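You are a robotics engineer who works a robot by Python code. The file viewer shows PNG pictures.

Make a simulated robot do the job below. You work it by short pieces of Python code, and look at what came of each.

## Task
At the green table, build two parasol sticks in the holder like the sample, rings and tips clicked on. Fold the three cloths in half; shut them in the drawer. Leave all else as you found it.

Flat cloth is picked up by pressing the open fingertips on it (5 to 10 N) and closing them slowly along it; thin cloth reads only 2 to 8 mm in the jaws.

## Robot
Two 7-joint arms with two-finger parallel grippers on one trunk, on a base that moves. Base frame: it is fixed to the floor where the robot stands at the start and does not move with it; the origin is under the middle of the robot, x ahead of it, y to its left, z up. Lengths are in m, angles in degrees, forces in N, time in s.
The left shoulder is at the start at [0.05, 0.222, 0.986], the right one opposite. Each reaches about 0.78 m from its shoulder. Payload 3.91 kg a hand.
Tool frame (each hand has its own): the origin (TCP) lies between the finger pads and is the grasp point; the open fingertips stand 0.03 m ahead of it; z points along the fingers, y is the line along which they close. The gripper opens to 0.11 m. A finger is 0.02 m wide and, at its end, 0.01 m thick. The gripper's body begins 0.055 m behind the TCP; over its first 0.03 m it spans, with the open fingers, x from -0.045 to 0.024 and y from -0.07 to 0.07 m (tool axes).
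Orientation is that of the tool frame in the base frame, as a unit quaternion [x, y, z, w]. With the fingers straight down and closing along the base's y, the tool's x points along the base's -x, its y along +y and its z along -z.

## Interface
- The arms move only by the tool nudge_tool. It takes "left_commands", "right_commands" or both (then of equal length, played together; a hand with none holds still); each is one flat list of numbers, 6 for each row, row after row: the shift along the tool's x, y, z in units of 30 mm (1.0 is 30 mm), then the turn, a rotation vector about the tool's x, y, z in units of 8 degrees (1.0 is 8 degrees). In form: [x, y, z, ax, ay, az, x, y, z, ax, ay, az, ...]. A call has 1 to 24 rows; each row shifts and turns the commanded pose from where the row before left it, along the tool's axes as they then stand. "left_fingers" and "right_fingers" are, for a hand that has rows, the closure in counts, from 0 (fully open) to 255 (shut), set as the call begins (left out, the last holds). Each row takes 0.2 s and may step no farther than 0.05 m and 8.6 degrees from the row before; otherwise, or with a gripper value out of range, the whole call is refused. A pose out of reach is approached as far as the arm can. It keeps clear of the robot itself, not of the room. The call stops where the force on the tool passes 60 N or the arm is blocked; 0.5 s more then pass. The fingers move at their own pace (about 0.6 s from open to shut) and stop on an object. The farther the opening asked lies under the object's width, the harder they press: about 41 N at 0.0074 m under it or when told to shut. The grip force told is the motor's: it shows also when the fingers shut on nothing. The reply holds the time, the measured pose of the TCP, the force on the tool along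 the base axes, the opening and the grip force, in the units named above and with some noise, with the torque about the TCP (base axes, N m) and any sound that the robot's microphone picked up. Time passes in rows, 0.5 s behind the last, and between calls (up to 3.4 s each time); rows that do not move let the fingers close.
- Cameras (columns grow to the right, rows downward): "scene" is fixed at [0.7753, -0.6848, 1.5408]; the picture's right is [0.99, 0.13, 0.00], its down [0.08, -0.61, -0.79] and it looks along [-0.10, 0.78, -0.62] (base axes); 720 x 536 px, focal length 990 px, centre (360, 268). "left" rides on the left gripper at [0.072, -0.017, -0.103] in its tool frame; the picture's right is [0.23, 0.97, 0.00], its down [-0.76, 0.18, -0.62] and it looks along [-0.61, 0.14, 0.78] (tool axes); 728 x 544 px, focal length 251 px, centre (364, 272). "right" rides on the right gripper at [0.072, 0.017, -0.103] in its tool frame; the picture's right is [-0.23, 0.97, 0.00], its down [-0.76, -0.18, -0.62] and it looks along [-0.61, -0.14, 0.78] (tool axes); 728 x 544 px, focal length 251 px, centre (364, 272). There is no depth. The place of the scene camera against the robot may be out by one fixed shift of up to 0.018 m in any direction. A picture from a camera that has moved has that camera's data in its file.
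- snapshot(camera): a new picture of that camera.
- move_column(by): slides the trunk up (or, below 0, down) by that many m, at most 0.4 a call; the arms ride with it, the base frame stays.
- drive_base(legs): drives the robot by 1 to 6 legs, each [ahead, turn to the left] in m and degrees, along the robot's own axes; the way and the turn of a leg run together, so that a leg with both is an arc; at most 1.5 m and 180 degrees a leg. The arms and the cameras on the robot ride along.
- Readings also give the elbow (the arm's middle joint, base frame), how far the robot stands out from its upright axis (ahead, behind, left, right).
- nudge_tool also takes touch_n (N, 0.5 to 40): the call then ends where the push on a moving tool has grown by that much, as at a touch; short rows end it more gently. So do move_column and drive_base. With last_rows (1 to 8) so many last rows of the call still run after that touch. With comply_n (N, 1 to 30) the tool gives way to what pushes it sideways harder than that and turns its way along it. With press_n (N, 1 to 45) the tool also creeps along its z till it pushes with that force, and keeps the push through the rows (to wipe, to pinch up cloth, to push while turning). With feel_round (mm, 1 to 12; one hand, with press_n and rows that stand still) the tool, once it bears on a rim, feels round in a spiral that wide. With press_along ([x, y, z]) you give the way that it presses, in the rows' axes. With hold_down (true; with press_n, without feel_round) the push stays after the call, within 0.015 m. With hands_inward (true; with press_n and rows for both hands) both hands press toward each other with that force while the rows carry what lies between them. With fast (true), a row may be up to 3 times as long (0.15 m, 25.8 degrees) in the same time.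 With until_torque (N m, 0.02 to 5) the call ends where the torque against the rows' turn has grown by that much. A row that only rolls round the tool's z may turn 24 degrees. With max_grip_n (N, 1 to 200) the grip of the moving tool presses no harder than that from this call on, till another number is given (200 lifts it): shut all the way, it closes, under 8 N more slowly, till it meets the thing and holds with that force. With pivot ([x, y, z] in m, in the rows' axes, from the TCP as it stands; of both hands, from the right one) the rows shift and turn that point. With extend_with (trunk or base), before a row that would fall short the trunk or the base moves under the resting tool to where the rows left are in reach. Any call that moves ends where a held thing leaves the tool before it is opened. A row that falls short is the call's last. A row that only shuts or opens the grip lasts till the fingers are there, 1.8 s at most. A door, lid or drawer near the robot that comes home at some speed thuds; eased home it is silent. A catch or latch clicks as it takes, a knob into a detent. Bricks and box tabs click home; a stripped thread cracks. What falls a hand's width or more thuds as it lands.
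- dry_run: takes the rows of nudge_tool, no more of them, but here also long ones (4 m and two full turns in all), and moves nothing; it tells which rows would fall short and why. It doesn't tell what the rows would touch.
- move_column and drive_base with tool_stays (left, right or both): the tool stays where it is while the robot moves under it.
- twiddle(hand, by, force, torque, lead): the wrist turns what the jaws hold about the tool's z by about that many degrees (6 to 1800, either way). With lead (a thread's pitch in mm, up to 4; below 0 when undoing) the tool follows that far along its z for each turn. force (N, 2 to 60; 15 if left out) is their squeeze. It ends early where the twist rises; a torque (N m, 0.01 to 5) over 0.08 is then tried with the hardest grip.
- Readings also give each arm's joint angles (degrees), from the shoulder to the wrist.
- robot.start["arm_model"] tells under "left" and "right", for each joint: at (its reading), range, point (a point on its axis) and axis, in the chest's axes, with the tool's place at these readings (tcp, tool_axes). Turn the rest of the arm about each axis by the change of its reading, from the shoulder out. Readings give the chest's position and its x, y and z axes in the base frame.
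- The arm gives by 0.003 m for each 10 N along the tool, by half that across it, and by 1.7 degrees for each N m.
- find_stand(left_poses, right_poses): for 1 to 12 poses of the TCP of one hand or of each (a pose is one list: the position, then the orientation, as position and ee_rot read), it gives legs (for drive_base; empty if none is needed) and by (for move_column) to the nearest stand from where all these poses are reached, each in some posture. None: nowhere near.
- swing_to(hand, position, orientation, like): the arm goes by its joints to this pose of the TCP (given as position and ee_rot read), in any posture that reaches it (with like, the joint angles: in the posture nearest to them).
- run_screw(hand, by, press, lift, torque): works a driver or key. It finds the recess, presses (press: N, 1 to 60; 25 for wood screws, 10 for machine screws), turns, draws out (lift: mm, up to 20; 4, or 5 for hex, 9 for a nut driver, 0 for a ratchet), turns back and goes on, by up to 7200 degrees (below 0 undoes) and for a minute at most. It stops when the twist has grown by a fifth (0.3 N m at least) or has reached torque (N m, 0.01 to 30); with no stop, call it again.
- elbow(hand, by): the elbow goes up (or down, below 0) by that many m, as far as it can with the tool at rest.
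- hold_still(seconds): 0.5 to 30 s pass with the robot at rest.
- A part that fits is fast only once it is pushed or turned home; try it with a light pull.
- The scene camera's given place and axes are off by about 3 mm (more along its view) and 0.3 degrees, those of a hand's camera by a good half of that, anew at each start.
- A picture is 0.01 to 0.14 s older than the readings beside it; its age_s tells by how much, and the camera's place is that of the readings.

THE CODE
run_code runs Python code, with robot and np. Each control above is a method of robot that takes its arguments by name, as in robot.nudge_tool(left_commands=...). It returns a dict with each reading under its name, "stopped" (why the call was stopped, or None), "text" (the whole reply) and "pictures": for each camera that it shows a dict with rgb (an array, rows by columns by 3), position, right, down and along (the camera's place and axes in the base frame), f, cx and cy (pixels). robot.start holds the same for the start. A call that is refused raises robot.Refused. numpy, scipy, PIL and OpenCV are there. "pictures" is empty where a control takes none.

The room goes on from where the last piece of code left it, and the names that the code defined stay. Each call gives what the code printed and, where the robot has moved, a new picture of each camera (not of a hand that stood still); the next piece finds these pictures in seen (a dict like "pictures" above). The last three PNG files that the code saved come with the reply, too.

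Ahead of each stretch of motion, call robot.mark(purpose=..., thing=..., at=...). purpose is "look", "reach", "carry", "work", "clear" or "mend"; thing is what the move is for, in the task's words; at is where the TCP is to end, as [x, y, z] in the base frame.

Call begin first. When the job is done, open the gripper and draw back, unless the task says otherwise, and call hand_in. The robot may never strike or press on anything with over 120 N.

Request:
begin()

```text
The code runs in /workdir/runs/start0.
time: 0.0
left_position: [0.4354, 0.3688, 0.8215]
left_ee_rot: [0.0, 1.0, 0.001, 0.0]
left_ft_force: [0.0, 0.0, 0.0]
left_torque: [0.0, 0.0, 0.0]
left_width: 0.11
left_gripper_force: 0.1
left_joint angles: [-40.4, 125.5, 25.9, 98.4, 114.9, -68.1, 23.5]
left_elbow: [0.18, 0.46, 1.111]
right_position: [0.4031, -0.0198, 0.8887]
right_ee_rot: [0.0, 1.0, 0.0, 0.0]
right_ft_force: [0.0, 0.0, 0.0]
right_torque: [0.0, 0.0, 0.0]
right_width: 0.11
right_gripper_force: 0.0
right_joint angles: [97.0, 18.0, -80.9, 97.2, -81.8, 100.2, -99.5]
right_elbow: [0.337, -0.296, 1.025]
trunk travel left (down, up): [-0.228, 0.254]
robot x, y, heading: [-0.0008, 0.0012, 0.4]
stands out: [0.48, 0.29, 0.53, 0.35]
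chest position: [0.0, 0.0, 0.986]
chest axes: [[1.0, 0.0, 0.0], [0.0, 1.0, 0.0], [0.0, 0.0, 1.0]]
at 0 s; pictures: scene, right, left
```

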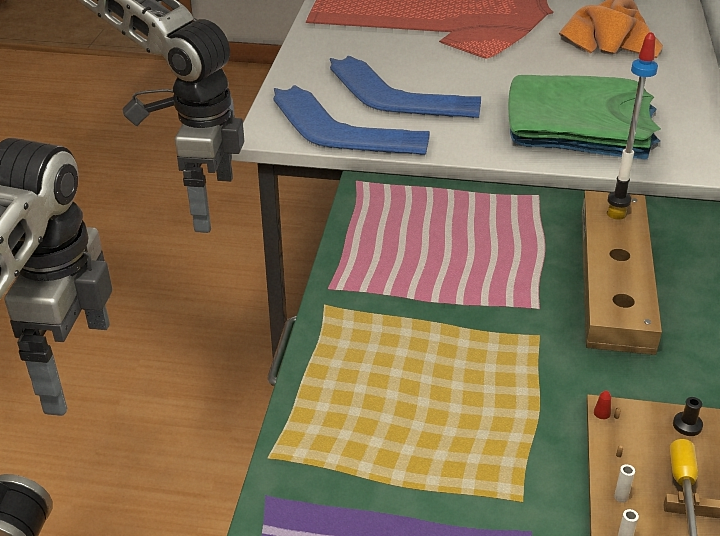

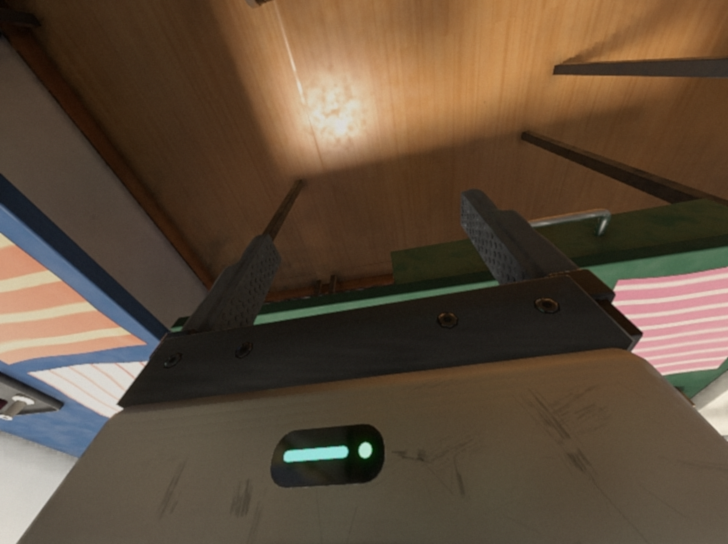

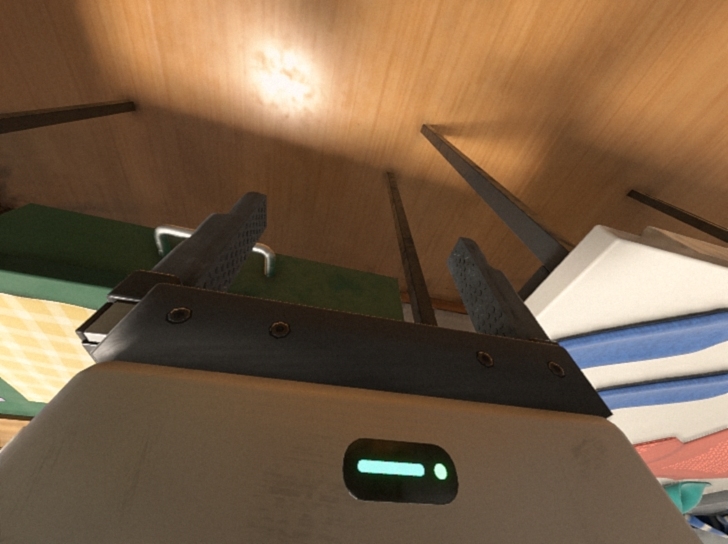

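```python
from PIL import Image
import numpy as np, cv2, os
print(os.getcwd())
print({k:(v if k not in('pictures','arm_model') else None) for k,v in robot.start.items()})
print(robot.start['arm_model'])
for c,p in robot.start['pictures'].items():
    print(c,{k:v for k,v in p.items() if k!='rgb'})
S0=robot.start['pictures']
def crop(p,x0,y0,x1,y1,s,name):
    im=Image.fromarray(p['rgb'] if isinstance(p,dict) else p).crop((x0,y0,x1,y1))
    im=im.resize((int((x1-x0)*s),int((y1-y0)*s)),Image.LANCZOS); im.save(name)
crop(S0['scene'],0,0,720,536,2,'a.png')
crop(S0['scene'],560,20,720,240,5,'b.png')
crop(S0['scene'],560,370,720,536,6,'c.png')
print([m for m in dir(robot) if not m.startswith('_')])
```

```text
/workdir/runs/start0
{'stopped': None, 'text': 'time: 0.0\nleft_position: [0.4354, 0.3688, 0.8215]\nleft_ee_rot: [0.0, 1.0, 0.001, 0.0]\nleft_ft_force: [0.0, 0.0, 0.0]\nleft_torque: [0.0, 0.0, 0.0]\nleft_width: 0.11\nleft_gripper_force: 0.1\nleft_joint angles: [-40.4, 125.5, 25.9, 98.4, 114.9, -68.1, 23.5]\nleft_elbow: [0.18, 0.46, 1.111]\nright_position: [0.4031, -0.0198, 0.8887]\nright_ee_rot: [0.0, 1.0, 0.0, 0.0]\nright_ft_force: [0.0, 0.0, 0.0]\nright_torque: [0.0, 0.0, 0.0]\nright_width: 0.11\nright_gripper_force: 0.0\nright_joint angles: [97.0, 18.0, -80.9, 97.2, -81.8, 100.2, -99.5]\nright_elbow: [0.337, -0.296, 1.025]\ntrunk travel left (down, up): [-0.228, 0.254]\nrobot x, y, heading: [-0.0008, 0.0012, 0.4]\nstands out: [0.48, 0.29, 0.53, 0.35]\nchest position: [0.0, 0.0, 0.986]\nchest axes: [[1.0, 0.0, 0.0], [0.0, 1.0, 0.0], [0.0, 0.0, 1.0]]', 'time': 0.0, 'left_position': [0.4354, 0.3688, 0.8215], 'left_ee_rot': [0.0, 1.0, 0.001, 0.0], 'left_ft_force': [0.0, 0.0, 0.0], 'left_torque': [0.0, 0.0, 0.0], 'left_width': 0.11, 'left_gripper_force': 0.1, 'left_joint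 angles': [-40.4, 125.5, 25.9, 98.4, 114.9, -68.1, 23.5], 'left_elbow': [0.18, 0.46, 1.111], 'right_position': [0.4031, -0.0198, 0.8887], 'right_ee_rot': [0.0, 1.0, 0.0, 0.0], 'right_ft_force': [0.0, 0.0, 0.0], 'right_torque': [0.0, 0.0, 0.0], 'right_width': 0.11, 'right_gripper_force': 0.0, 'right_joint angles': [97.0, 18.0, -80.9, 97.2, -81.8, 100.2, -99.5], 'right_elbow': [0.337, -0.296, 1.025], 'trunk travel left (down, up)': [-0.228, 0.254], 'robot x, y, heading': [-0.0008, 0.0012, 0.4], 'stands out': [0.48, 0.29, 0.53, 0.35], 'chest position': [0.0, 0.0, 0.986], 'chest axes': [[1.0, 0.0, 0.0], [0.0, 1.0, 0.0], [0.0, 0.0, 1.0]], 'pictures': None, 'arm_model': None}
{'left': {'at': [-40.44, 125.46, 25.92, 98.38, 114.87, -68.11, 23.48], 'range': [[-66.0, 170.0], [-23.0, 147.0], [-147.0, 147.0], [2.0, 144.0], [-164.0, 164.0], [-115.0, 115.0], [-172.0, 172.0]], 'point': [[0.05, 0.1578, 0.0], [0.05, 0.2222, 0.0], [0.0836, 0.295, 0.0394], [0.1803, 0.4596, 0.1252], [0.2688, 0.4409, 0.0986], [0.4355, 0.3685, 0.0255], [0.4354, 0.3686, -0.0295]], 'axis': [[0.0, -1.0, 0.0], [0.7611, 0.0, -0.6486], [-0.3763, -0.8145, -0.4415], [-0.1424, 0.5217, -0.8411], [-0.8509, 0.3697, 0.3733], [-0.3989, -0.917, -0.0013], [0.0001, -0.0014, 1.0]], 'slides': [False, False, False, False, False, False, False], 'tcp': [0.4354, 0.3688, -0.1645], 'tool_axes': [[-1.0, 0.0005, 0.0001], [0.0005, 1.0, 0.0014], [-0.0001, 0.0014, -1.0]]}, 'right': {'at': [97.04, 18.02, -80.91, 97.17, -81.82, 100.24, -99.55], 'range': [[-66.0, 170.0], [-23.0, 147.0], [-147.0, 147.0], [2.0, 144.0], [-164.0, 164.0], [-115.0, 115.0], [-172.0, 172.0]], 'point': [[0.05, -0.1578, 0.0], [0.05, -0.2222, 0.0], [0.1343, -0.2499, 0.0104], [0.3365, -0.2955, 0.0386], [0.3711, -0.2099, 0.0578], [0.4031, -0.0199, 0.0927], [0.4031, -0.0198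, 0.0377]], 'axis': [[0.0, -1.0, 0.0], [0.1226, 0.0, -0.9925], [0.9438, -0.3093, 0.1166], [-0.1696, -0.1502, 0.974], [0.1637, 0.9703, 0.1781], [-0.9861, 0.1664, 0.0001], [-0.0001, 0.0004, -1.0]], 'slides': [False, False, False, False, False, False, False], 'tcp': [0.4031, -0.0198, -0.0973], 'tool_axes': [[-1.0, 0.0005, 0.0001], [0.0005, 1.0, 0.0004], [-0.0001, 0.0004, -1.0]]}}
scene {'position': array([ 0.7753, -0.6848,  1.5408]), 'right': array([0.9918, 0.1279, 0.    ]), 'down': array([ 0.0788, -0.6113, -0.7874]), 'along': array([-0.1007,  0.781 , -0.6164]), 'f': 990.0, 'cx': 360.0, 'cy': 268.0, 'age_s': 0.1}
right {'position': array([ 0.331 , -0.0027,  0.9917]), 'right': array([ 0.2264,  0.974 , -0.0014]), 'down': array([ 0.7614, -0.1761,  0.6239]), 'along': array([ 0.6075, -0.1423, -0.7815]), 'f': 251.4, 'cx': 364.0, 'cy': 272.0, 'age_s': 0.102}
left {'position': array([0.3638, 0.351 , 0.9246]), 'right': array([-2.281e-01,  9.737e-01, -7.000e-04]), 'down': array([0.7612, 0.1788, 0.6234]), 'along': array([ 0.6071,  0.1416, -0.7819]), 'f': 251.4, 'cx': 364.0, 'cy': 272.0, 'age_s': 0.086}
['Refused', 'start']
at 0 s; pictures: a.png, b.png, c.png
```

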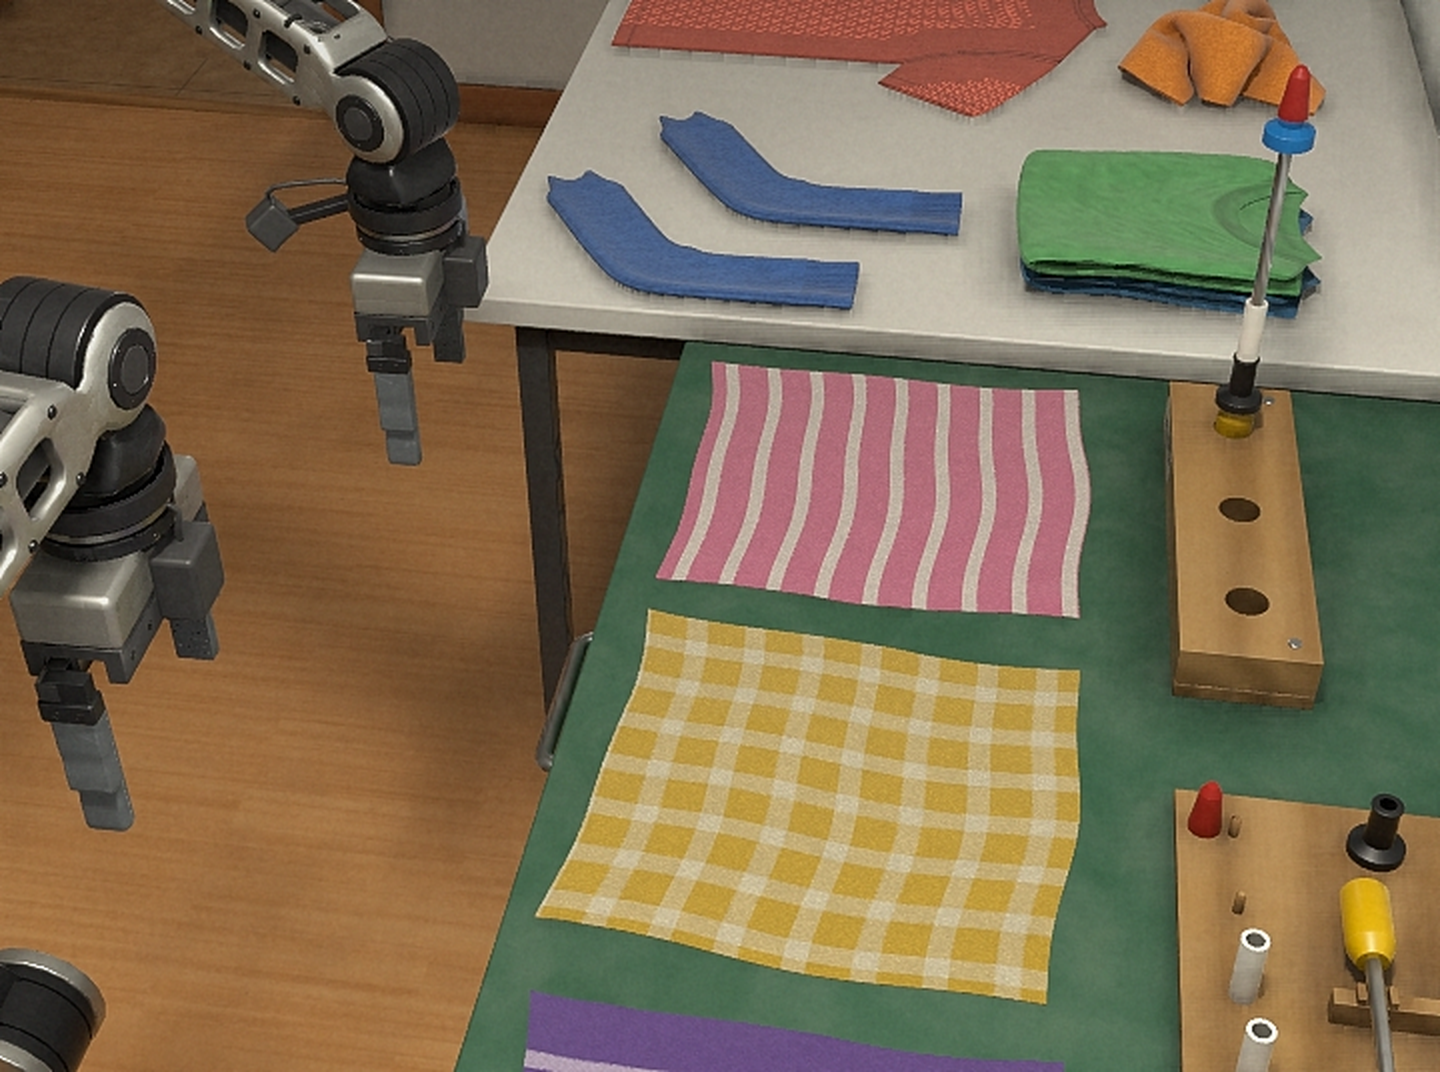

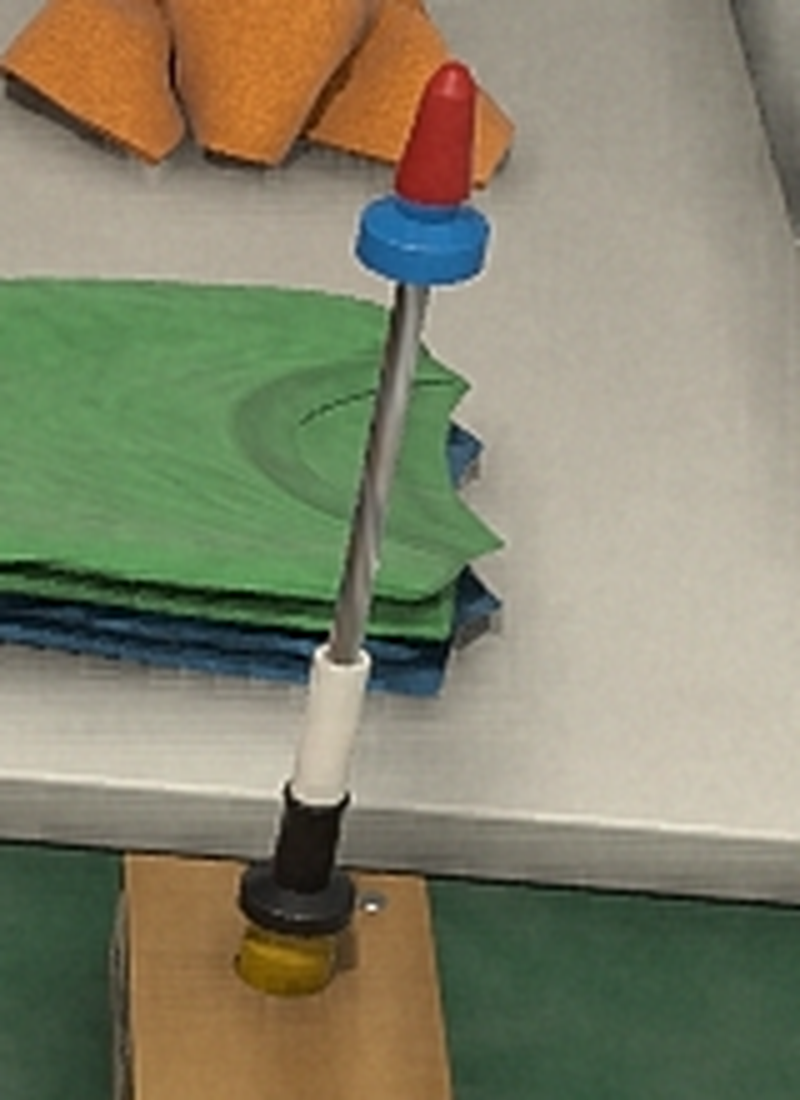

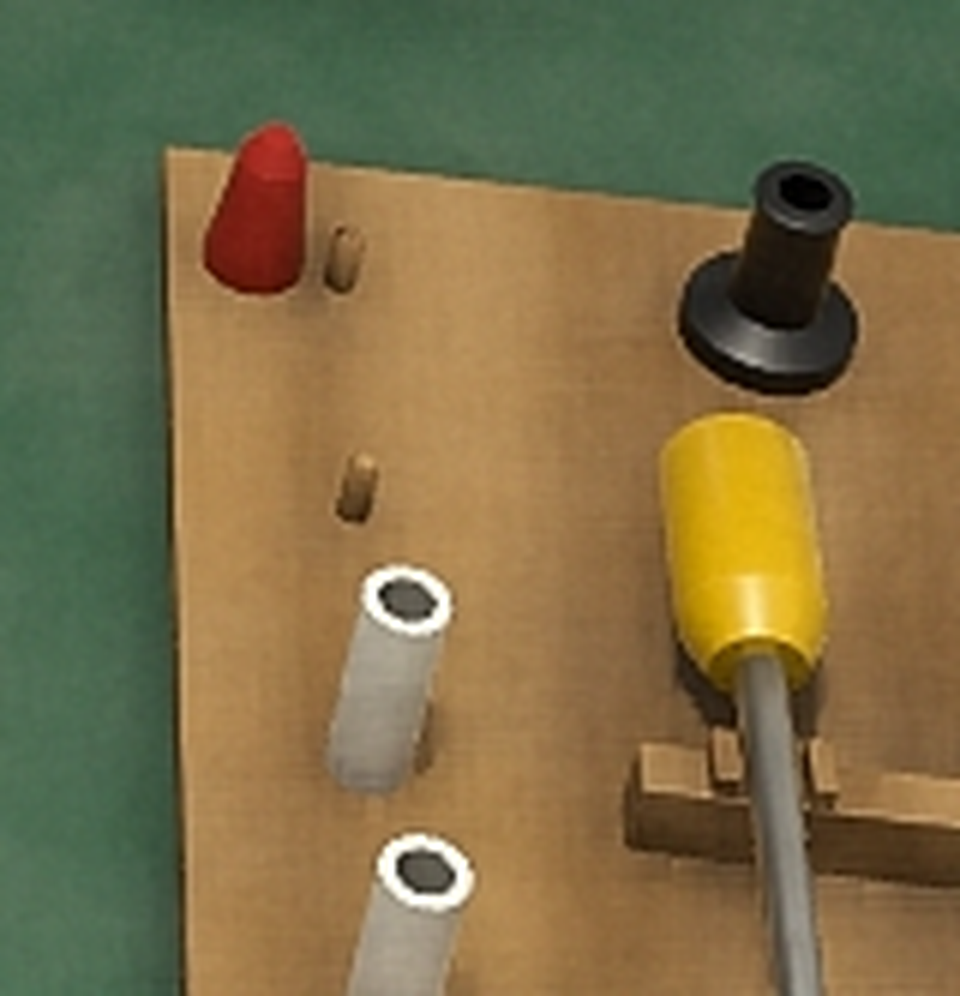

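```python
from scipy.spatial.transform import Rotation as Rot
def ray(p,u,v):
    d=np.array(p['along'])+np.array(p['right'])*(u-p['cx'])/p['f']+np.array(p['down'])*(v-p['cy'])/p['f']
    return np.array(p['position'],float),d/np.linalg.norm(d)
def proj(p,X):
    d=np.array(X,float)-p['position']; z=d@p['along']
    return np.array([p['cx']+p['f']*(d@p['right'])/z,p['cy']+p['f']*(d@p['down'])/z])
def onz(p,u,v,z):
    o,d=ray(p,u,v); return o+d*(z-o[2])/d[2]
def tri(*obs):
    A=np.zeros((3,3));b=np.zeros(3)
    for p,u,v in obs:
        o,d=ray(p,u,v);M=np.eye(3)-np.outer(d,d);A+=M;b+=M@o
    X=np.linalg.solve(A,b)
    return X,[np.round(proj(p,X)-[u,v],1) for p,u,v in obs]
def gcrop(p,x0,y0,x1,y1,s,name,step=20,gain=1.0,gamma=1.0):
    from PIL import ImageDraw
    a=(p['rgb'] if isinstance(p,dict) else p).astype(float)
    a=(np.clip(a*gain/255,0,1)**gamma*255).astype(np.uint8)
    im=Image.fromarray(a).crop((x0,y0,x1,y1)).resize((int((x1-x0)*s),int((y1-y0)*s)),Image.BICUBIC)
    d=ImageDraw.Draw(im)
    for x in range((x0//step+1)*step,x1,step):
        d.line([((x-x0)*s,0),((x-x0)*s,8)],fill=(255,255,0)); d.text(((x-x0)*s+2,8),str(x),fill=(255,255,0))
        for y in range((y0//step+1)*step,y1,step):
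            X=(x-x0)*s;Y=(y-y0)*s
            d.line([(X-2,Y),(X+2,Y)],fill=(0,255,255));d.line([(X,Y-2),(X,Y+2)],fill=(0,255,255))
    for y in range((y0//step+1)*step,y1,step):
        d.line([(0,(y-y0)*s),(8,(y-y0)*s)],fill=(255,255,0)); d.text((10,(y-y0)*s-5),str(y),fill=(255,255,0))
    im.save(name)
np.set_printoptions(precision=4,suppress=True)
gcrop(S0['right'],370,170,728,410,4,'a.png',gamma=0.7)
gcrop(S0['left'],0,170,420,450,3.5,'b.png',gamma=0.7)
gcrop(S0['right'],0,150,400,480,3.5,'c.png',gamma=0.7)
```

```text
at 0 s; pictures: a.png, b.png, c.png
```

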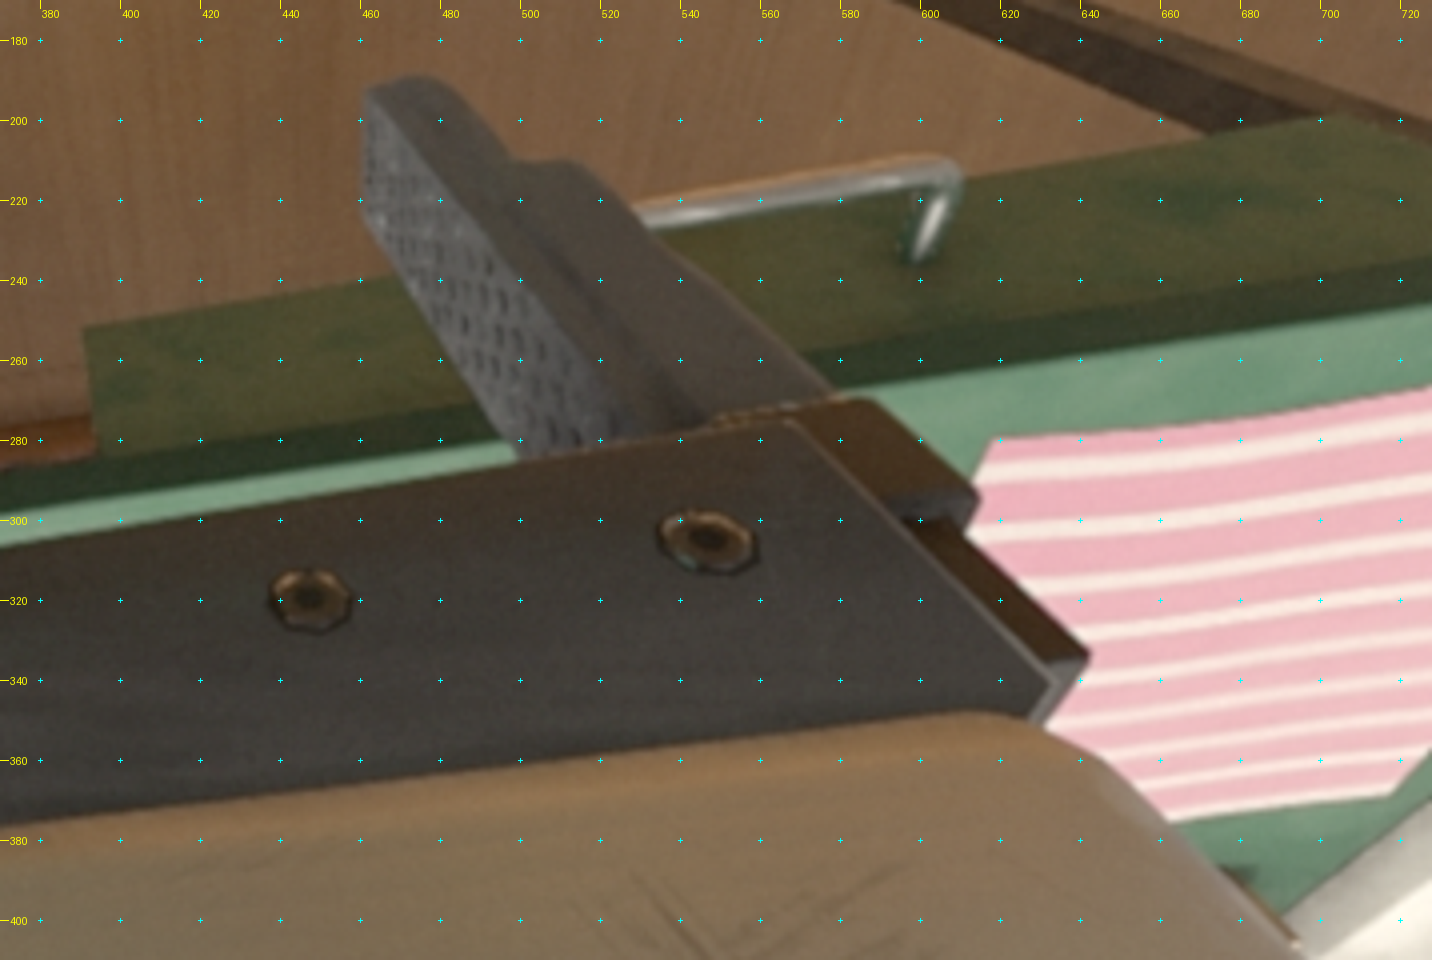

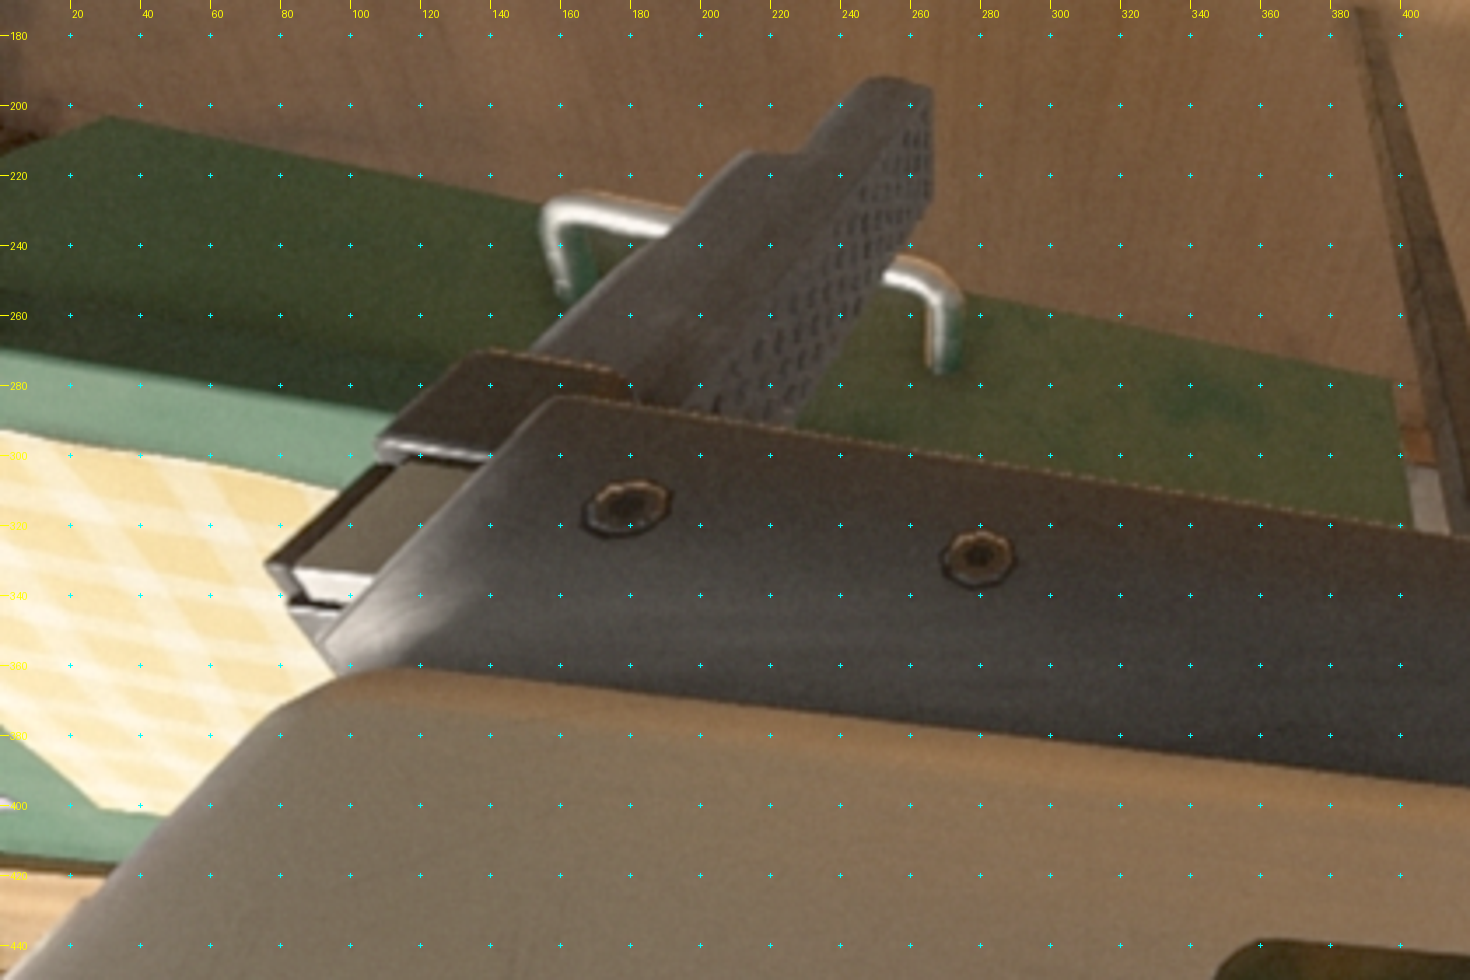

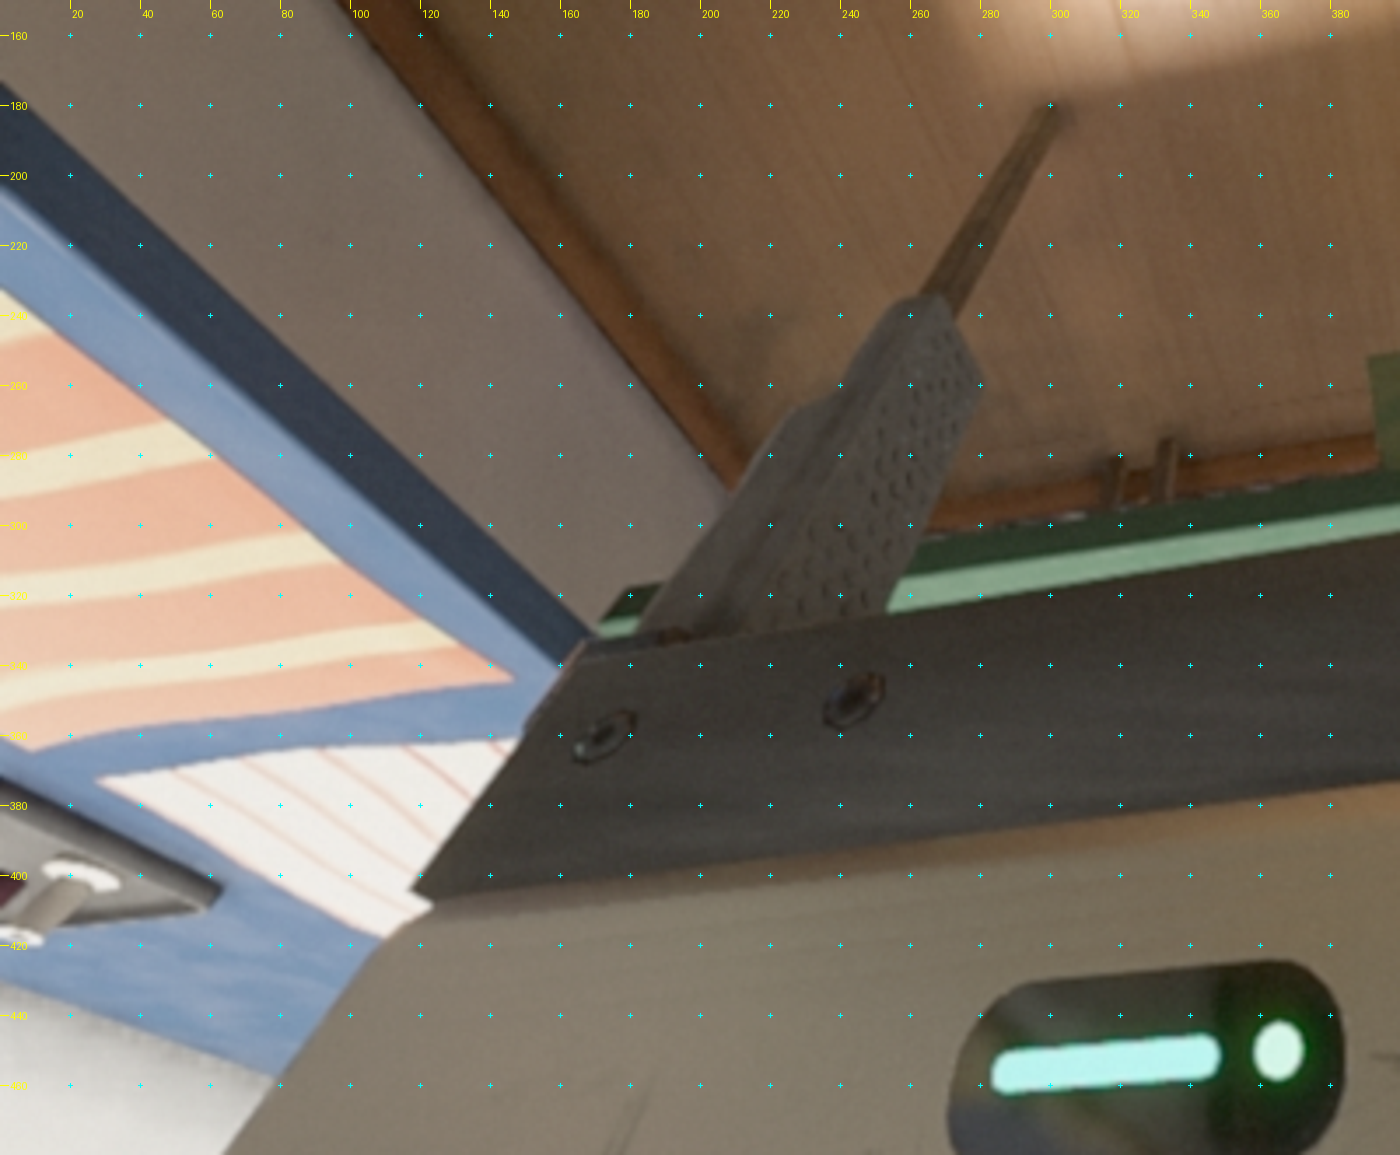

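```python
sc,R0,L0=S0['scene'],S0['right'],S0['left']
print('pink near-right',tri((sc,328.5,289),(R0,618,279.5)))
print('pink far-left',tri((sc,539,195.5),(R0,718,368)))
print('yellow far-right',tri((sc,523,501),(L0,28,401)))
print('drawer bottom right',tri((R0,390.5,251.5),(L0,31,203)))
print('drawer bottom left',tri((R0,703,199),(L0,398,278)))
print('handle left root',tri((R0,599,235),(L0,269,275)))
print('handle left corner',tri((R0,606,213),(L0,269,253),(sc,293,319)))
print('handle right corner',tri((L0,159,231),(sc,273,381)))
for z in (0.70,0.72,0.74):
    print(z,[onz(sc,u,v,z).round(3) for u,v in [(356,181),(539,195),(539,308),(328.5,289),(325,305),(539.5,335),(523,501),(268,458),(266,496),(343,171),(230,535),(588,395),(586,346)]])
```

```text
pink near-right (array([0.6113, 0.2719, 0.7445]), [array([-0.3,  2.1]), array([2.7, 0.9])])
pink far-left (array([0.8789, 0.5208, 0.7467]), [array([0. , 0.4]), array([0.4, 0.2])])
yellow far-right (array([ 0.8517, -0.0442,  0.7552]), [array([-3.2,  3.2]), array([1.4, 2.6])])
drawer bottom right (array([ 0.5764, -0.0135,  0.6343]), [array([0.1, 0.5]), array([ 0. , -0.7])])
drawer bottom left (array([0.5922, 0.4579, 0.6287]), [array([0.1, 0.5]), array([ 0.1, -0.5])])
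handle left root (array([0.5838, 0.2805, 0.6806]), [array([0.2, 0.7]), array([ 0.1, -0.8])])
handle left corner (array([0.5554, 0.2828, 0.677 ]), [array([0.3, 3.3]), array([3. , 1.7]), array([-4.2,  2.9])])
handle right corner (array([0.5537, 0.1641, 0.6807]), [array([2.5, 4.2]), array([-3.6,  1.8])])
0.7 [array([0.604, 0.597, 0.7  ]), array([0.885, 0.594, 0.7  ]), array([0.881, 0.326, 0.7  ]), array([0.602, 0.33 , 0.7  ]), array([0.602, 0.296, 0.7  ]), array([0.881, 0.273, 0.7  ]), array([0.86 , 0.005, 0.7  ]), array([0.581, 0.029, 0.7  ]), array([ 0.589, -0.023,  0.7  ]), array([0.58 , 0.623, 0.7  ]), array([ 0.563, -0.077,  0.7  ]), array([0.937, 0.173, 0.7  ]), array([0.939, 0.26 , 0.7  ])]
0.72 [array([0.608, 0.566, 0.72 ]), array([0.882, 0.564, 0.72 ]), array([0.879, 0.302, 0.72 ]), array([0.606, 0.306, 0.72 ]), array([0.606, 0.273, 0.72 ]), array([0.879, 0.25 , 0.72 ]), array([ 0.858, -0.011,  0.72 ]), array([0.585, 0.012, 0.72 ]), array([ 0.593, -0.039,  0.72 ]), array([0.584, 0.592, 0.72 ]), array([ 0.568, -0.091,  0.72 ]), array([0.933, 0.153, 0.72 ]), array([0.935, 0.237, 0.72 ])]
0.74 [array([0.612, 0.536, 0.74 ]), array([0.88 , 0.533, 0.74 ]), array([0.876, 0.278, 0.74 ]), array([0.61 , 0.282, 0.74 ]), array([0.611, 0.25 , 0.74 ]), array([0.876, 0.227, 0.74 ]), array([ 0.856, -0.027,  0.74 ]), array([ 0.59 , -0.005,  0.74 ]), array([ 0.598, -0.054,  0.74 ]), array([0.589, 0.561, 0.74 ]), array([ 0.573, -0.106,  0.74 ]), array([0.929, 0.132, 0.74 ]), array([0.931, 0.215, 0.74 ])]
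at 0 s; pictures: none, as the robot has not moved
```

```python
AM=robot.start['arm_model']
def fk_chest(h,q,full=False):
    m=AM[h]; R=np.eye(3); t=np.zeros(3); pts=[];axs=[]
    for i in range(7):
        p=R@np.array(m['point'][i])+t; a=R@np.array(m['axis'][i]); a/=np.linalg.norm(a)
        pts.append(p);axs.append(a)
        Ri=Rot.from_rotvec(a*np.radians(q[i]-m['at'][i])).as_matrix()
        R=Ri@R; t=Ri@(t-p)+p
    P=R@np.array(m['tcp'])+t; A=R@np.array(m['tool_axes']).T
    return (P,A,np.array(pts),np.array(axs)) if full else (P,A)
print(fk_chest('right',AM['right']['at']))
print('elbow r in scene',proj(sc,[0.337,-0.296,1.025]))
print('base thing',onz(R0,260,3,0.0),onz(R0,260,3,0.1),onz(R0,260,3,0.2))
print('legs',onz(R0,302,180,0),onz(R0,523,134,0),onz(R0,556,69,0),onz(L0,389,172,0),onz(L0,424,127,0),onz(L0,134,105,0),onz(R0,333,276,0),onz(R0,320,280,0))
print('green right corner',onz(R0,170,327,0.747),'blue edge',onz(R0,0,203,0.77),onz(R0,158,342,0.77))
print('white corner',tri((sc,234,152),(L0,597,226)))
for n,(u,v,z) in dict(h1=(623.5,300.5,.79),h2=(619.5,255,.79),h3=(617,213,.79),hand=(683,462,.775),rod=(691,535,.775),tip=(602.5,414,.757),run=(688,424,.757),sl1=(622,497,.757)).items():
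    print(n,onz(sc,u,v,z))
print(robot.find_stand(right_poses=[[1.03,-0.05,0.79,0.7071,-0.7071,0,0]]))
```

```text
(array([ 0.4031, -0.0198, -0.0973]), array([[-1.    ,  0.0005, -0.0001],
       [ 0.0005,  1.    ,  0.0004],
       [ 0.0001,  0.0004, -1.    ]]))
elbow r in scene [-212.4984  467.1654]
base thing [ 0.125 -0.247  0.   ] [ 0.1458 -0.2223  0.1   ] [ 0.1666 -0.1977  0.2   ]
legs [ 0.5992 -0.3152  0.    ] [0.6243 0.5002 0.    ] [0.4587 0.5707 0.    ] [0.6166 0.5012 0.    ] [0.4558 0.5704 0.    ] [ 0.6037 -0.3204  0.    ] [ 1.0917 -0.3436  0.    ] [ 1.1022 -0.4174 -0.    ]
green right corner [ 0.5588 -0.357   0.747 ] blue edge [ 0.3475 -0.3535  0.77  ] [ 0.5627 -0.3643  0.77  ]
white corner (array([0.4189, 0.5605, 0.7503]), [array([-2.5,  5.5]), array([8.5, 9.1])])
h1 [0.9692 0.2445 0.79  ]
h2 [0.9713 0.3342 0.79  ]
h3 [0.9751 0.4272 0.79  ]
hand [1.0121 0.0137 0.775 ]
rod [ 1.0083 -0.076   0.775 ]
tip [0.9399 0.0879 0.757 ]
run [1.0297 0.0848 0.757 ]
sl1 [ 0.952  -0.0238  0.757 ]
{'stopped': None, 'text': 'legs: [[0.375, 0.0], [0.0, 90.0]]\nby: -0.1', 'legs': [[0.375, 0.0], [0.0, 90.0]], 'by': -0.1, 'pictures': {}}
at 0 s; pictures: scene
```

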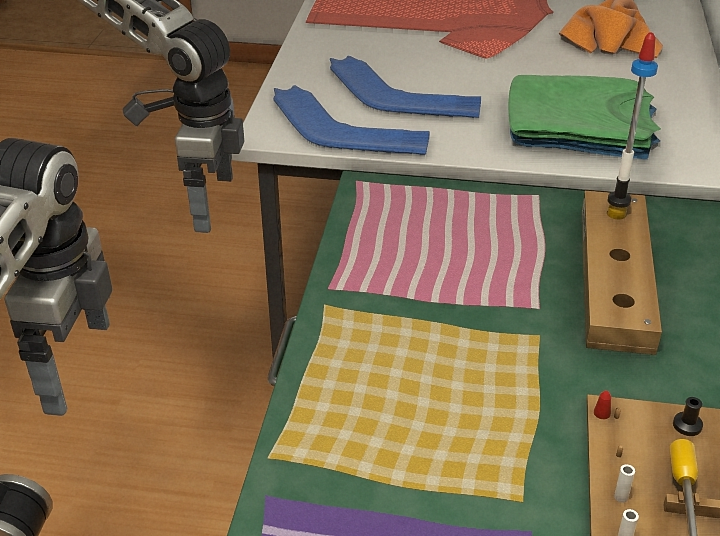

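```python
from scipy.optimize import least_squares
def frame(z,xhint):
    z=np.array(z,float);z/=np.linalg.norm(z);x=np.array(xhint,float);x=x-z*(x@z);x/=np.linalg.norm(x)
    return np.column_stack([x,np.cross(z,x),z])
def side(psi,tilt):   # hand pointing at heading psi, tilted down by tilt, camera on top
    p,t=np.radians([psi,tilt]);z=[np.cos(p)*np.cos(t),np.sin(p)*np.cos(t),-np.sin(t)]
    return frame(z,[np.cos(p)*np.sin(t),np.sin(p)*np.sin(t),np.cos(t)])
def quat(R): return [float(v) for v in Rot.from_matrix(R).as_quat()]
def ik(h,P,R,chest,q0,yaw=0,w=0.002,elb=None):
    C=Rot.from_euler('z',yaw,degrees=True).as_matrix()
    Pc=C.T@(np.array(P)-chest);Rc=C.T@R
    rg=np.array(AM[h]['range']);q0=np.clip(q0,rg[:,0]+2.1,rg[:,1]-2.1)
    def f(q):
        p,A,pts,_=fk_chest(h,q,True)
        return np.r_[(p-Pc)*100,Rot.from_matrix(A@Rc.T).as_rotvec()*20,(q-q0)*w]
    r=least_squares(f,q0,bounds=(rg[:,0]+2,rg[:,1]-2),max_nfev=60)
    p,A,pts,_=fk_chest(h,r.x,True)
    return r.x,np.linalg.norm(p-Pc),np.degrees(Rot.from_matrix(A@Rc.T).magnitude()),C@pts[3]+chest
def iks(h,P,R,chest,n=14,yaw=0,seed=0):
    rg=np.array(AM[h]['range']);rs=np.random.RandomState(seed);out=[]
    for i in range(n):
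        q0=rg.mean(1)+(rs.rand(7)-.5)*(rg[:,1]-rg[:,0])*.8
        q,e,a,el=ik(h,P,R,chest,q0,yaw,w=0.0003)
        if e<.002 and a<1: out.append((q.round(0),el.round(2),round(float(np.min(np.minimum(q-rg[:,0],rg[:,1]-q))))))
    return sorted(out,key=lambda o:-o[2])
ch=np.array([0.38,0,1.05])
Rp=frame([np.sin(.7),0,-np.cos(.7)],[0,-1,0])
for h in('right','left'):
    for nm,P,R in [('pick',[1.03,-0.04,0.79],Rp),('hole',[0.97,0.33,0.87],side(50 if h=='right' else 0,5)),('part',[0.96,-0.03,0.79],side(20 if h=='right' else -25,30))]:
        print(h,nm)
        for o in iks(h,P,R,ch,10)[:5]: print('  ',o)
```

```text
right pick
   (array([ 58.,   4., -54.,  61.,  17., -70., -44.]), array([ 0.69, -0.23,  0.9 ]), 27)
   (array([ 50.,  -4., -35.,  61.,   3., -72., -56.]), array([ 0.67, -0.19,  0.87]), 19)
   (array([ 49.,  -6., -32.,  61.,   0., -72., -58.]), array([ 0.67, -0.18,  0.87]), 17)
   (array([  86.,    8., -109.,   61., -124.,   52.,  163.]), array([ 0.73, -0.25,  1.02]), 9)
   (array([  60.,    5.,  -58.,   61., -160.,   69.,  138.]), array([ 0.69, -0.23,  0.91]), 4)
right hole
right part
   (array([  66.,   27.,  -89.,   93.,   10.,  -49., -105.]), array([ 0.68, -0.34,  0.94]), 50)
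   (array([  50.,   24.,  -68.,   93.,    8.,  -51., -125.]), array([ 0.65, -0.33,  0.87]), 47)
   (array([  38.,   18.,  -51.,   93.,    7.,  -53., -141.]), array([ 0.62, -0.3 ,  0.83]), 31)
   (array([ 18., -21.,  -6.,  93.,  -3., -55., 162.]), array([ 0.53, -0.11,  0.79]), 2)
   (array([ 18., -21.,  -6.,  93.,  -3., -55., 162.]), array([ 0.53, -0.11,  0.79]), 2)
left pick
   (array([  75.,   -6.,  -87.,   45., -139.,   60.,  -27.]), array([0.71, 0.17, 0.98]), 17)
   (array([ 68.,  -8., -69.,  45.,  26., -65., 146.]), array([0.7 , 0.16, 0.95]), 15)
   (array([ 62., -11., -54.,  45.,  13., -67., 139.]), array([0.69, 0.15, 0.92]), 12)
   (array([ 56., -16., -36.,  45.,  -3., -67., 130.]), array([0.67, 0.13, 0.91]), 7)
   (array([  66.,   -8.,  -64.,   45., -158.,   65.,  -36.]), array([0.7 , 0.16, 0.94]), 6)
left hole
   (array([  21.,   51.,  -29.,  101.,  -16.,  -29., -109.]), array([0.52, 0.45, 0.87]), 43)
   (array([  25.,   55.,  -36.,  101.,  -21.,  -30., -100.]), array([0.52, 0.46, 0.89]), 43)
   (array([  22.,   51.,  -30.,  101.,  -17.,  -29., -108.]), array([0.52, 0.45, 0.88]), 43)
   (array([ 31.,  59., -45., 101., -24., -32., -91.]), array([0.53, 0.47, 0.91]), 43)
   (array([ 42.,  63., -61., 101., -28., -35., -80.]), array([0.54, 0.48, 0.94]), 43)
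left part
   (array([  58.,   18.,  -78.,   87.,   10.,  -48., -119.]), array([0.68, 0.3 , 0.9 ]), 41)
   (array([  51.,   16.,  -69.,   87.,    9.,  -50., -128.]), array([0.66, 0.29, 0.87]), 39)
   (array([  35.,    6.,  -45.,   87.,    5.,  -52., -153.]), array([0.61, 0.24, 0.82]), 19)
   (array([ 21., -21., -13.,  87.,  -4., -52., 167.]), array([0.55, 0.11, 0.8 ]), 2)
   (array([ 21., -21., -13.,  87.,  -4., -52., 167.]), array([0.55, 0.11, 0.8 ]), 2)
at 0 s; pictures: none, as the robot has not moved
```

```python
def stickpose(phi,theta,yaw=0):
    # rod along -y (handle at +y); hand tilted forward by phi about the rod, toward the handle by theta
    ph,th=np.radians([phi,theta]);n=np.array([np.sin(ph),0,-np.cos(ph)])
    R=frame(n*np.cos(th)+np.array([0,1,0])*np.sin(th),[0,-1,0])
    return Rot.from_euler('z',yaw,degrees=True).as_matrix()@R
ch=np.array([0,0,1.056])
Pr=[0.68,-0.17,0.97];Rr=stickpose(35,8)
qr=ik('right',Pr,Rr,ch,[70,15,-70,60,25,-70,-40]);print(qr)
Pl=[0.42,0.40,1.0];Rl=side(0,35)
for o in iks('left',Pl,Rl,ch,16):print(o)
def jpath(h,q0,q1,ch):
    for s in np.linspace(0,1,7):
        p,A,pts,_=fk_chest(h,np.array(q0)*(1-s)+np.array(q1)*s,True);print((p+ch).round(2),A[:,2].round(2),(pts[3]+ch).round(2))
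jpath('right',AM['right']['at'],qr[0],ch)
```

```text
(array([ 79.9481,  21.1767, -52.4135,  60.002 ,  53.4525, -78.7627,
       -63.5693]), np.float64(2.7913526874666894e-06), np.float64(0.0020312995925588074), array([ 0.331 , -0.315 ,  1.0186]))
(array([  44.,  111.,  -41.,  130., -111.,   37.,   45.]), array([-0.  ,  0.51,  1.13]), 14)
(array([  71.,  104.,  -62.,  130., -111.,   47.,   39.]), array([0.  , 0.52, 1.08]), 14)
(array([  39.,  113.,  -38.,  130.,   69.,  -35., -134.]), array([-0.  ,  0.5 ,  1.15]), 14)
(array([  48.,  109.,  -44.,  130.,   69.,  -39., -137.]), array([-0.  ,  0.51,  1.12]), 14)
(array([  17.,  130.,  -29.,  130.,   57.,  -15., -111.]), array([0.01, 0.46, 1.24]), 14)
(array([ -12.,   67.,   38.,  130., -117.,   74.,   26.]), array([0.04, 0.5 , 0.95]), 14)
(array([  51.,  108.,  -46.,  130., -111.,   41.,   42.]), array([-0.  ,  0.51,  1.12]), 14)
(array([167.,  10., 141., 130., -69., -35.,  40.]), array([0.13, 0.28, 1.34]), 3)
(array([  16.,   44.,   29.,  130.,   52.,  -98., -170.]), array([0.12, 0.43, 0.86]), 2)
(array([  6., 145., -30., 130., -24.,  -8., -21.]), array([0.04, 0.4 , 1.29]), 2)
(array([  28.,   26.,   32.,  130., -142.,  113.,   -6.]), array([0.19, 0.36, 0.83]), 2)
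(array([  6., 144., -30., 130., 162.,   8., 152.]), array([0.04, 0.4 , 1.29]), 2)
[ 0.4  -0.02  0.96] [-0.  0. -1.] [ 0.34 -0.3   1.09]
[0.39 0.08 1.02] [-0.25  0.64 -0.73] [ 0.34 -0.3   1.08]
[0.44 0.13 1.14] [-0.13  0.98 -0.12] [ 0.34 -0.3   1.07]
[0.56 0.08 1.23] [0.34 0.88 0.34] [ 0.34 -0.3   1.06]
[ 0.68 -0.03  1.21] [0.83 0.48 0.27] [ 0.34 -0.31  1.04]
[ 0.73 -0.13  1.09] [ 0.95  0.16 -0.26] [ 0.33 -0.31  1.03]
[ 0.68 -0.17  0.97] [ 0.57  0.14 -0.81] [ 0.33 -0.31  1.02]
at 0 s; pictures: none, as the robot has not moved
```

```python
ST=dict(robot.start)
def upd(r,show=True):
    global ST
    for k,v in r.items():
        if k not in('pictures','text'): ST[k]=v
    if show:
        print('\n'.join(l for l in r['text'].split('\n') if not any(l.startswith(s) for s in('chest axes','left_elbow','right_elbow','trunk'))))
    return r
def pose(h): return np.array(ST[h+'_position'],float),Rot.from_quat(ST[h+'_ee_rot']).as_matrix()
Pl=[0.41,0.39,1.08];Rl=side(-20,50)
ql=ik('left',Pl,Rl,ch,[40,70,-60,105,20,-60,-130]);print(ql)
jpath('left',AM['left']['at'],ql[0],ch)
robot.mark(purpose='reach',thing='first parasol stick',at=[0.93,-0.17,0.97])
r=upd(robot.move_column(by=0.07),False)
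try:
    r=upd(robot.swing_to(hand='right',position=Pr,orientation=quat(Rr),like=[float(v) for v in qr[0]]))
except robot.Refused as e: print('refused',e)
```

```text
(array([  44.0034,   75.6914,    0.91  ,  112.3769,   90.0266,  -97.0209,
       -170.    ]), np.float64(0.0048755704777975655), np.float64(2.2276046917647214), array([0.1153, 0.5107, 1.0172]))
[0.44 0.37 0.89] [-0.  0. -1.] [0.18 0.46 1.18]
[0.42 0.4  0.94] [ 0.11 -0.   -0.99] [0.13 0.48 1.18]
[0.41 0.43 0.97] [ 0.22 -0.03 -0.98] [0.09 0.5  1.15]
[0.4  0.43 1.  ] [ 0.32 -0.07 -0.94] [0.07 0.51 1.12]
[0.4  0.43 1.02] [ 0.42 -0.11 -0.9 ] [0.06 0.52 1.08]
[0.4  0.41 1.05] [ 0.52 -0.16 -0.84] [0.08 0.52 1.04]
[0.41 0.39 1.08] [ 0.61 -0.2  -0.77] [0.12 0.51 1.02]
time: 6.2
left_position: [0.4353, 0.3689, 0.8917]
left_ee_rot: [0.0, 1.0, 0.001, 0.0]
left_ft_force: [-0.9, 1.1, -0.6]
left_torque: [-0.02, -0.22, -0.04]
left_width: 0.11
left_gripper_force: 0.0
left_joint angles: [-40.5, 125.3, 26.1, 98.4, 114.7, -68.3, 23.5]
right_position: [0.6802, -0.1699, 0.9701]
right_ee_rot: [0.686, -0.659, 0.165, -0.26]
right_ft_force: [2.6, 1.8, 2.0]
right_torque: [-0.39, 0.27, -0.22]
right_width: 0.11
right_gripper_force: 0.1
right_joint angles: [79.4, 20.8, -51.2, 60.0, 52.6, -79.2, -63.8]
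robot x, y, heading: [-0.0008, 0.0012, 0.4]
stands out: [0.75, 0.29, 0.53, 0.39]
chest position: [0.0, 0.0, 1.056]
at 6 s; pictures: scene, right, left
```

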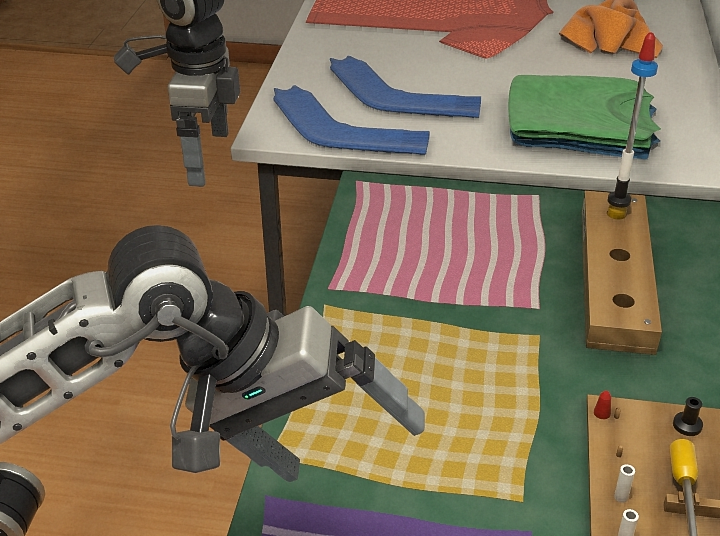

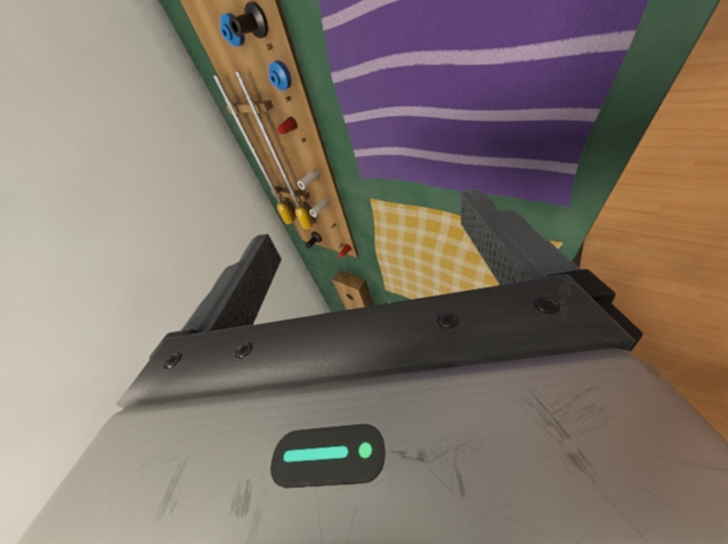

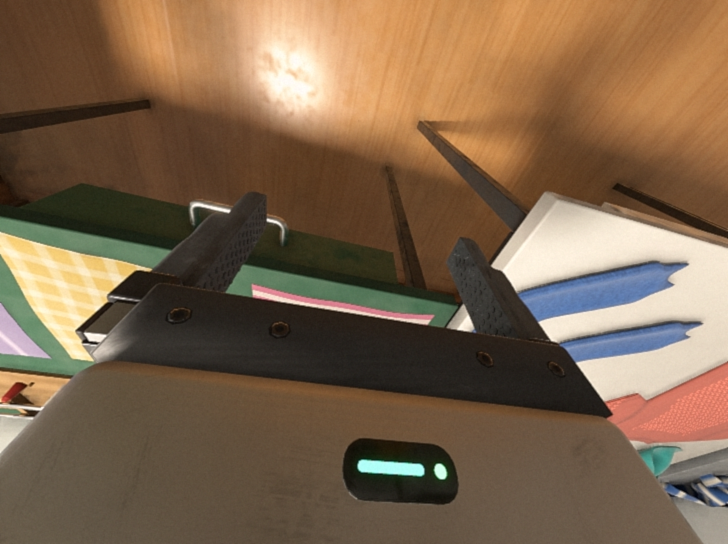

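```python
S1=dict(seen)
gcrop(S1['right'],170,0,400,160,6,'a.png',gamma=0.8)
gcrop(S1['right'],240,150,420,320,6,'b.png',gamma=0.8)
R1=S1['right'];print(R1['position'])
print('tip',tri((sc,603,404),(R1,344,251)))
print('sleeve1 top',tri((sc,627.7,470),(R1,313,213)))
print('sleeve2 top',tri((sc,631,515.5),(R1,301,185)))
print('yellow corner',tri((sc,523,501),(R1,370,199)))
print('purple corner',tri((sc,266,496),(R1,570,205)))
```

```text
[ 0.6137 -0.2561  1.0353]
tip (array([0.9398, 0.092 , 0.7653]), [array([0.3, 1.8]), array([0. , 0.9])])
sleeve1 top (array([ 0.952 , -0.022 ,  0.7914]), [array([-0. ,  2.7]), array([-0.1,  1.5])])
sleeve2 top (array([ 0.95  , -0.0783,  0.7925]), [array([-0.3,  3.1]), array([-0.2,  1.8])])
yellow corner (array([ 0.8557, -0.0327,  0.7419]), [array([-0.4,  2.9]), array([-0.4,  1.8])])
purple corner (array([ 0.5943, -0.0573,  0.7371]), [array([-3.9,  3.8]), array([-5.3,  3.5])])
at 6 s; pictures: a.png, b.png
```

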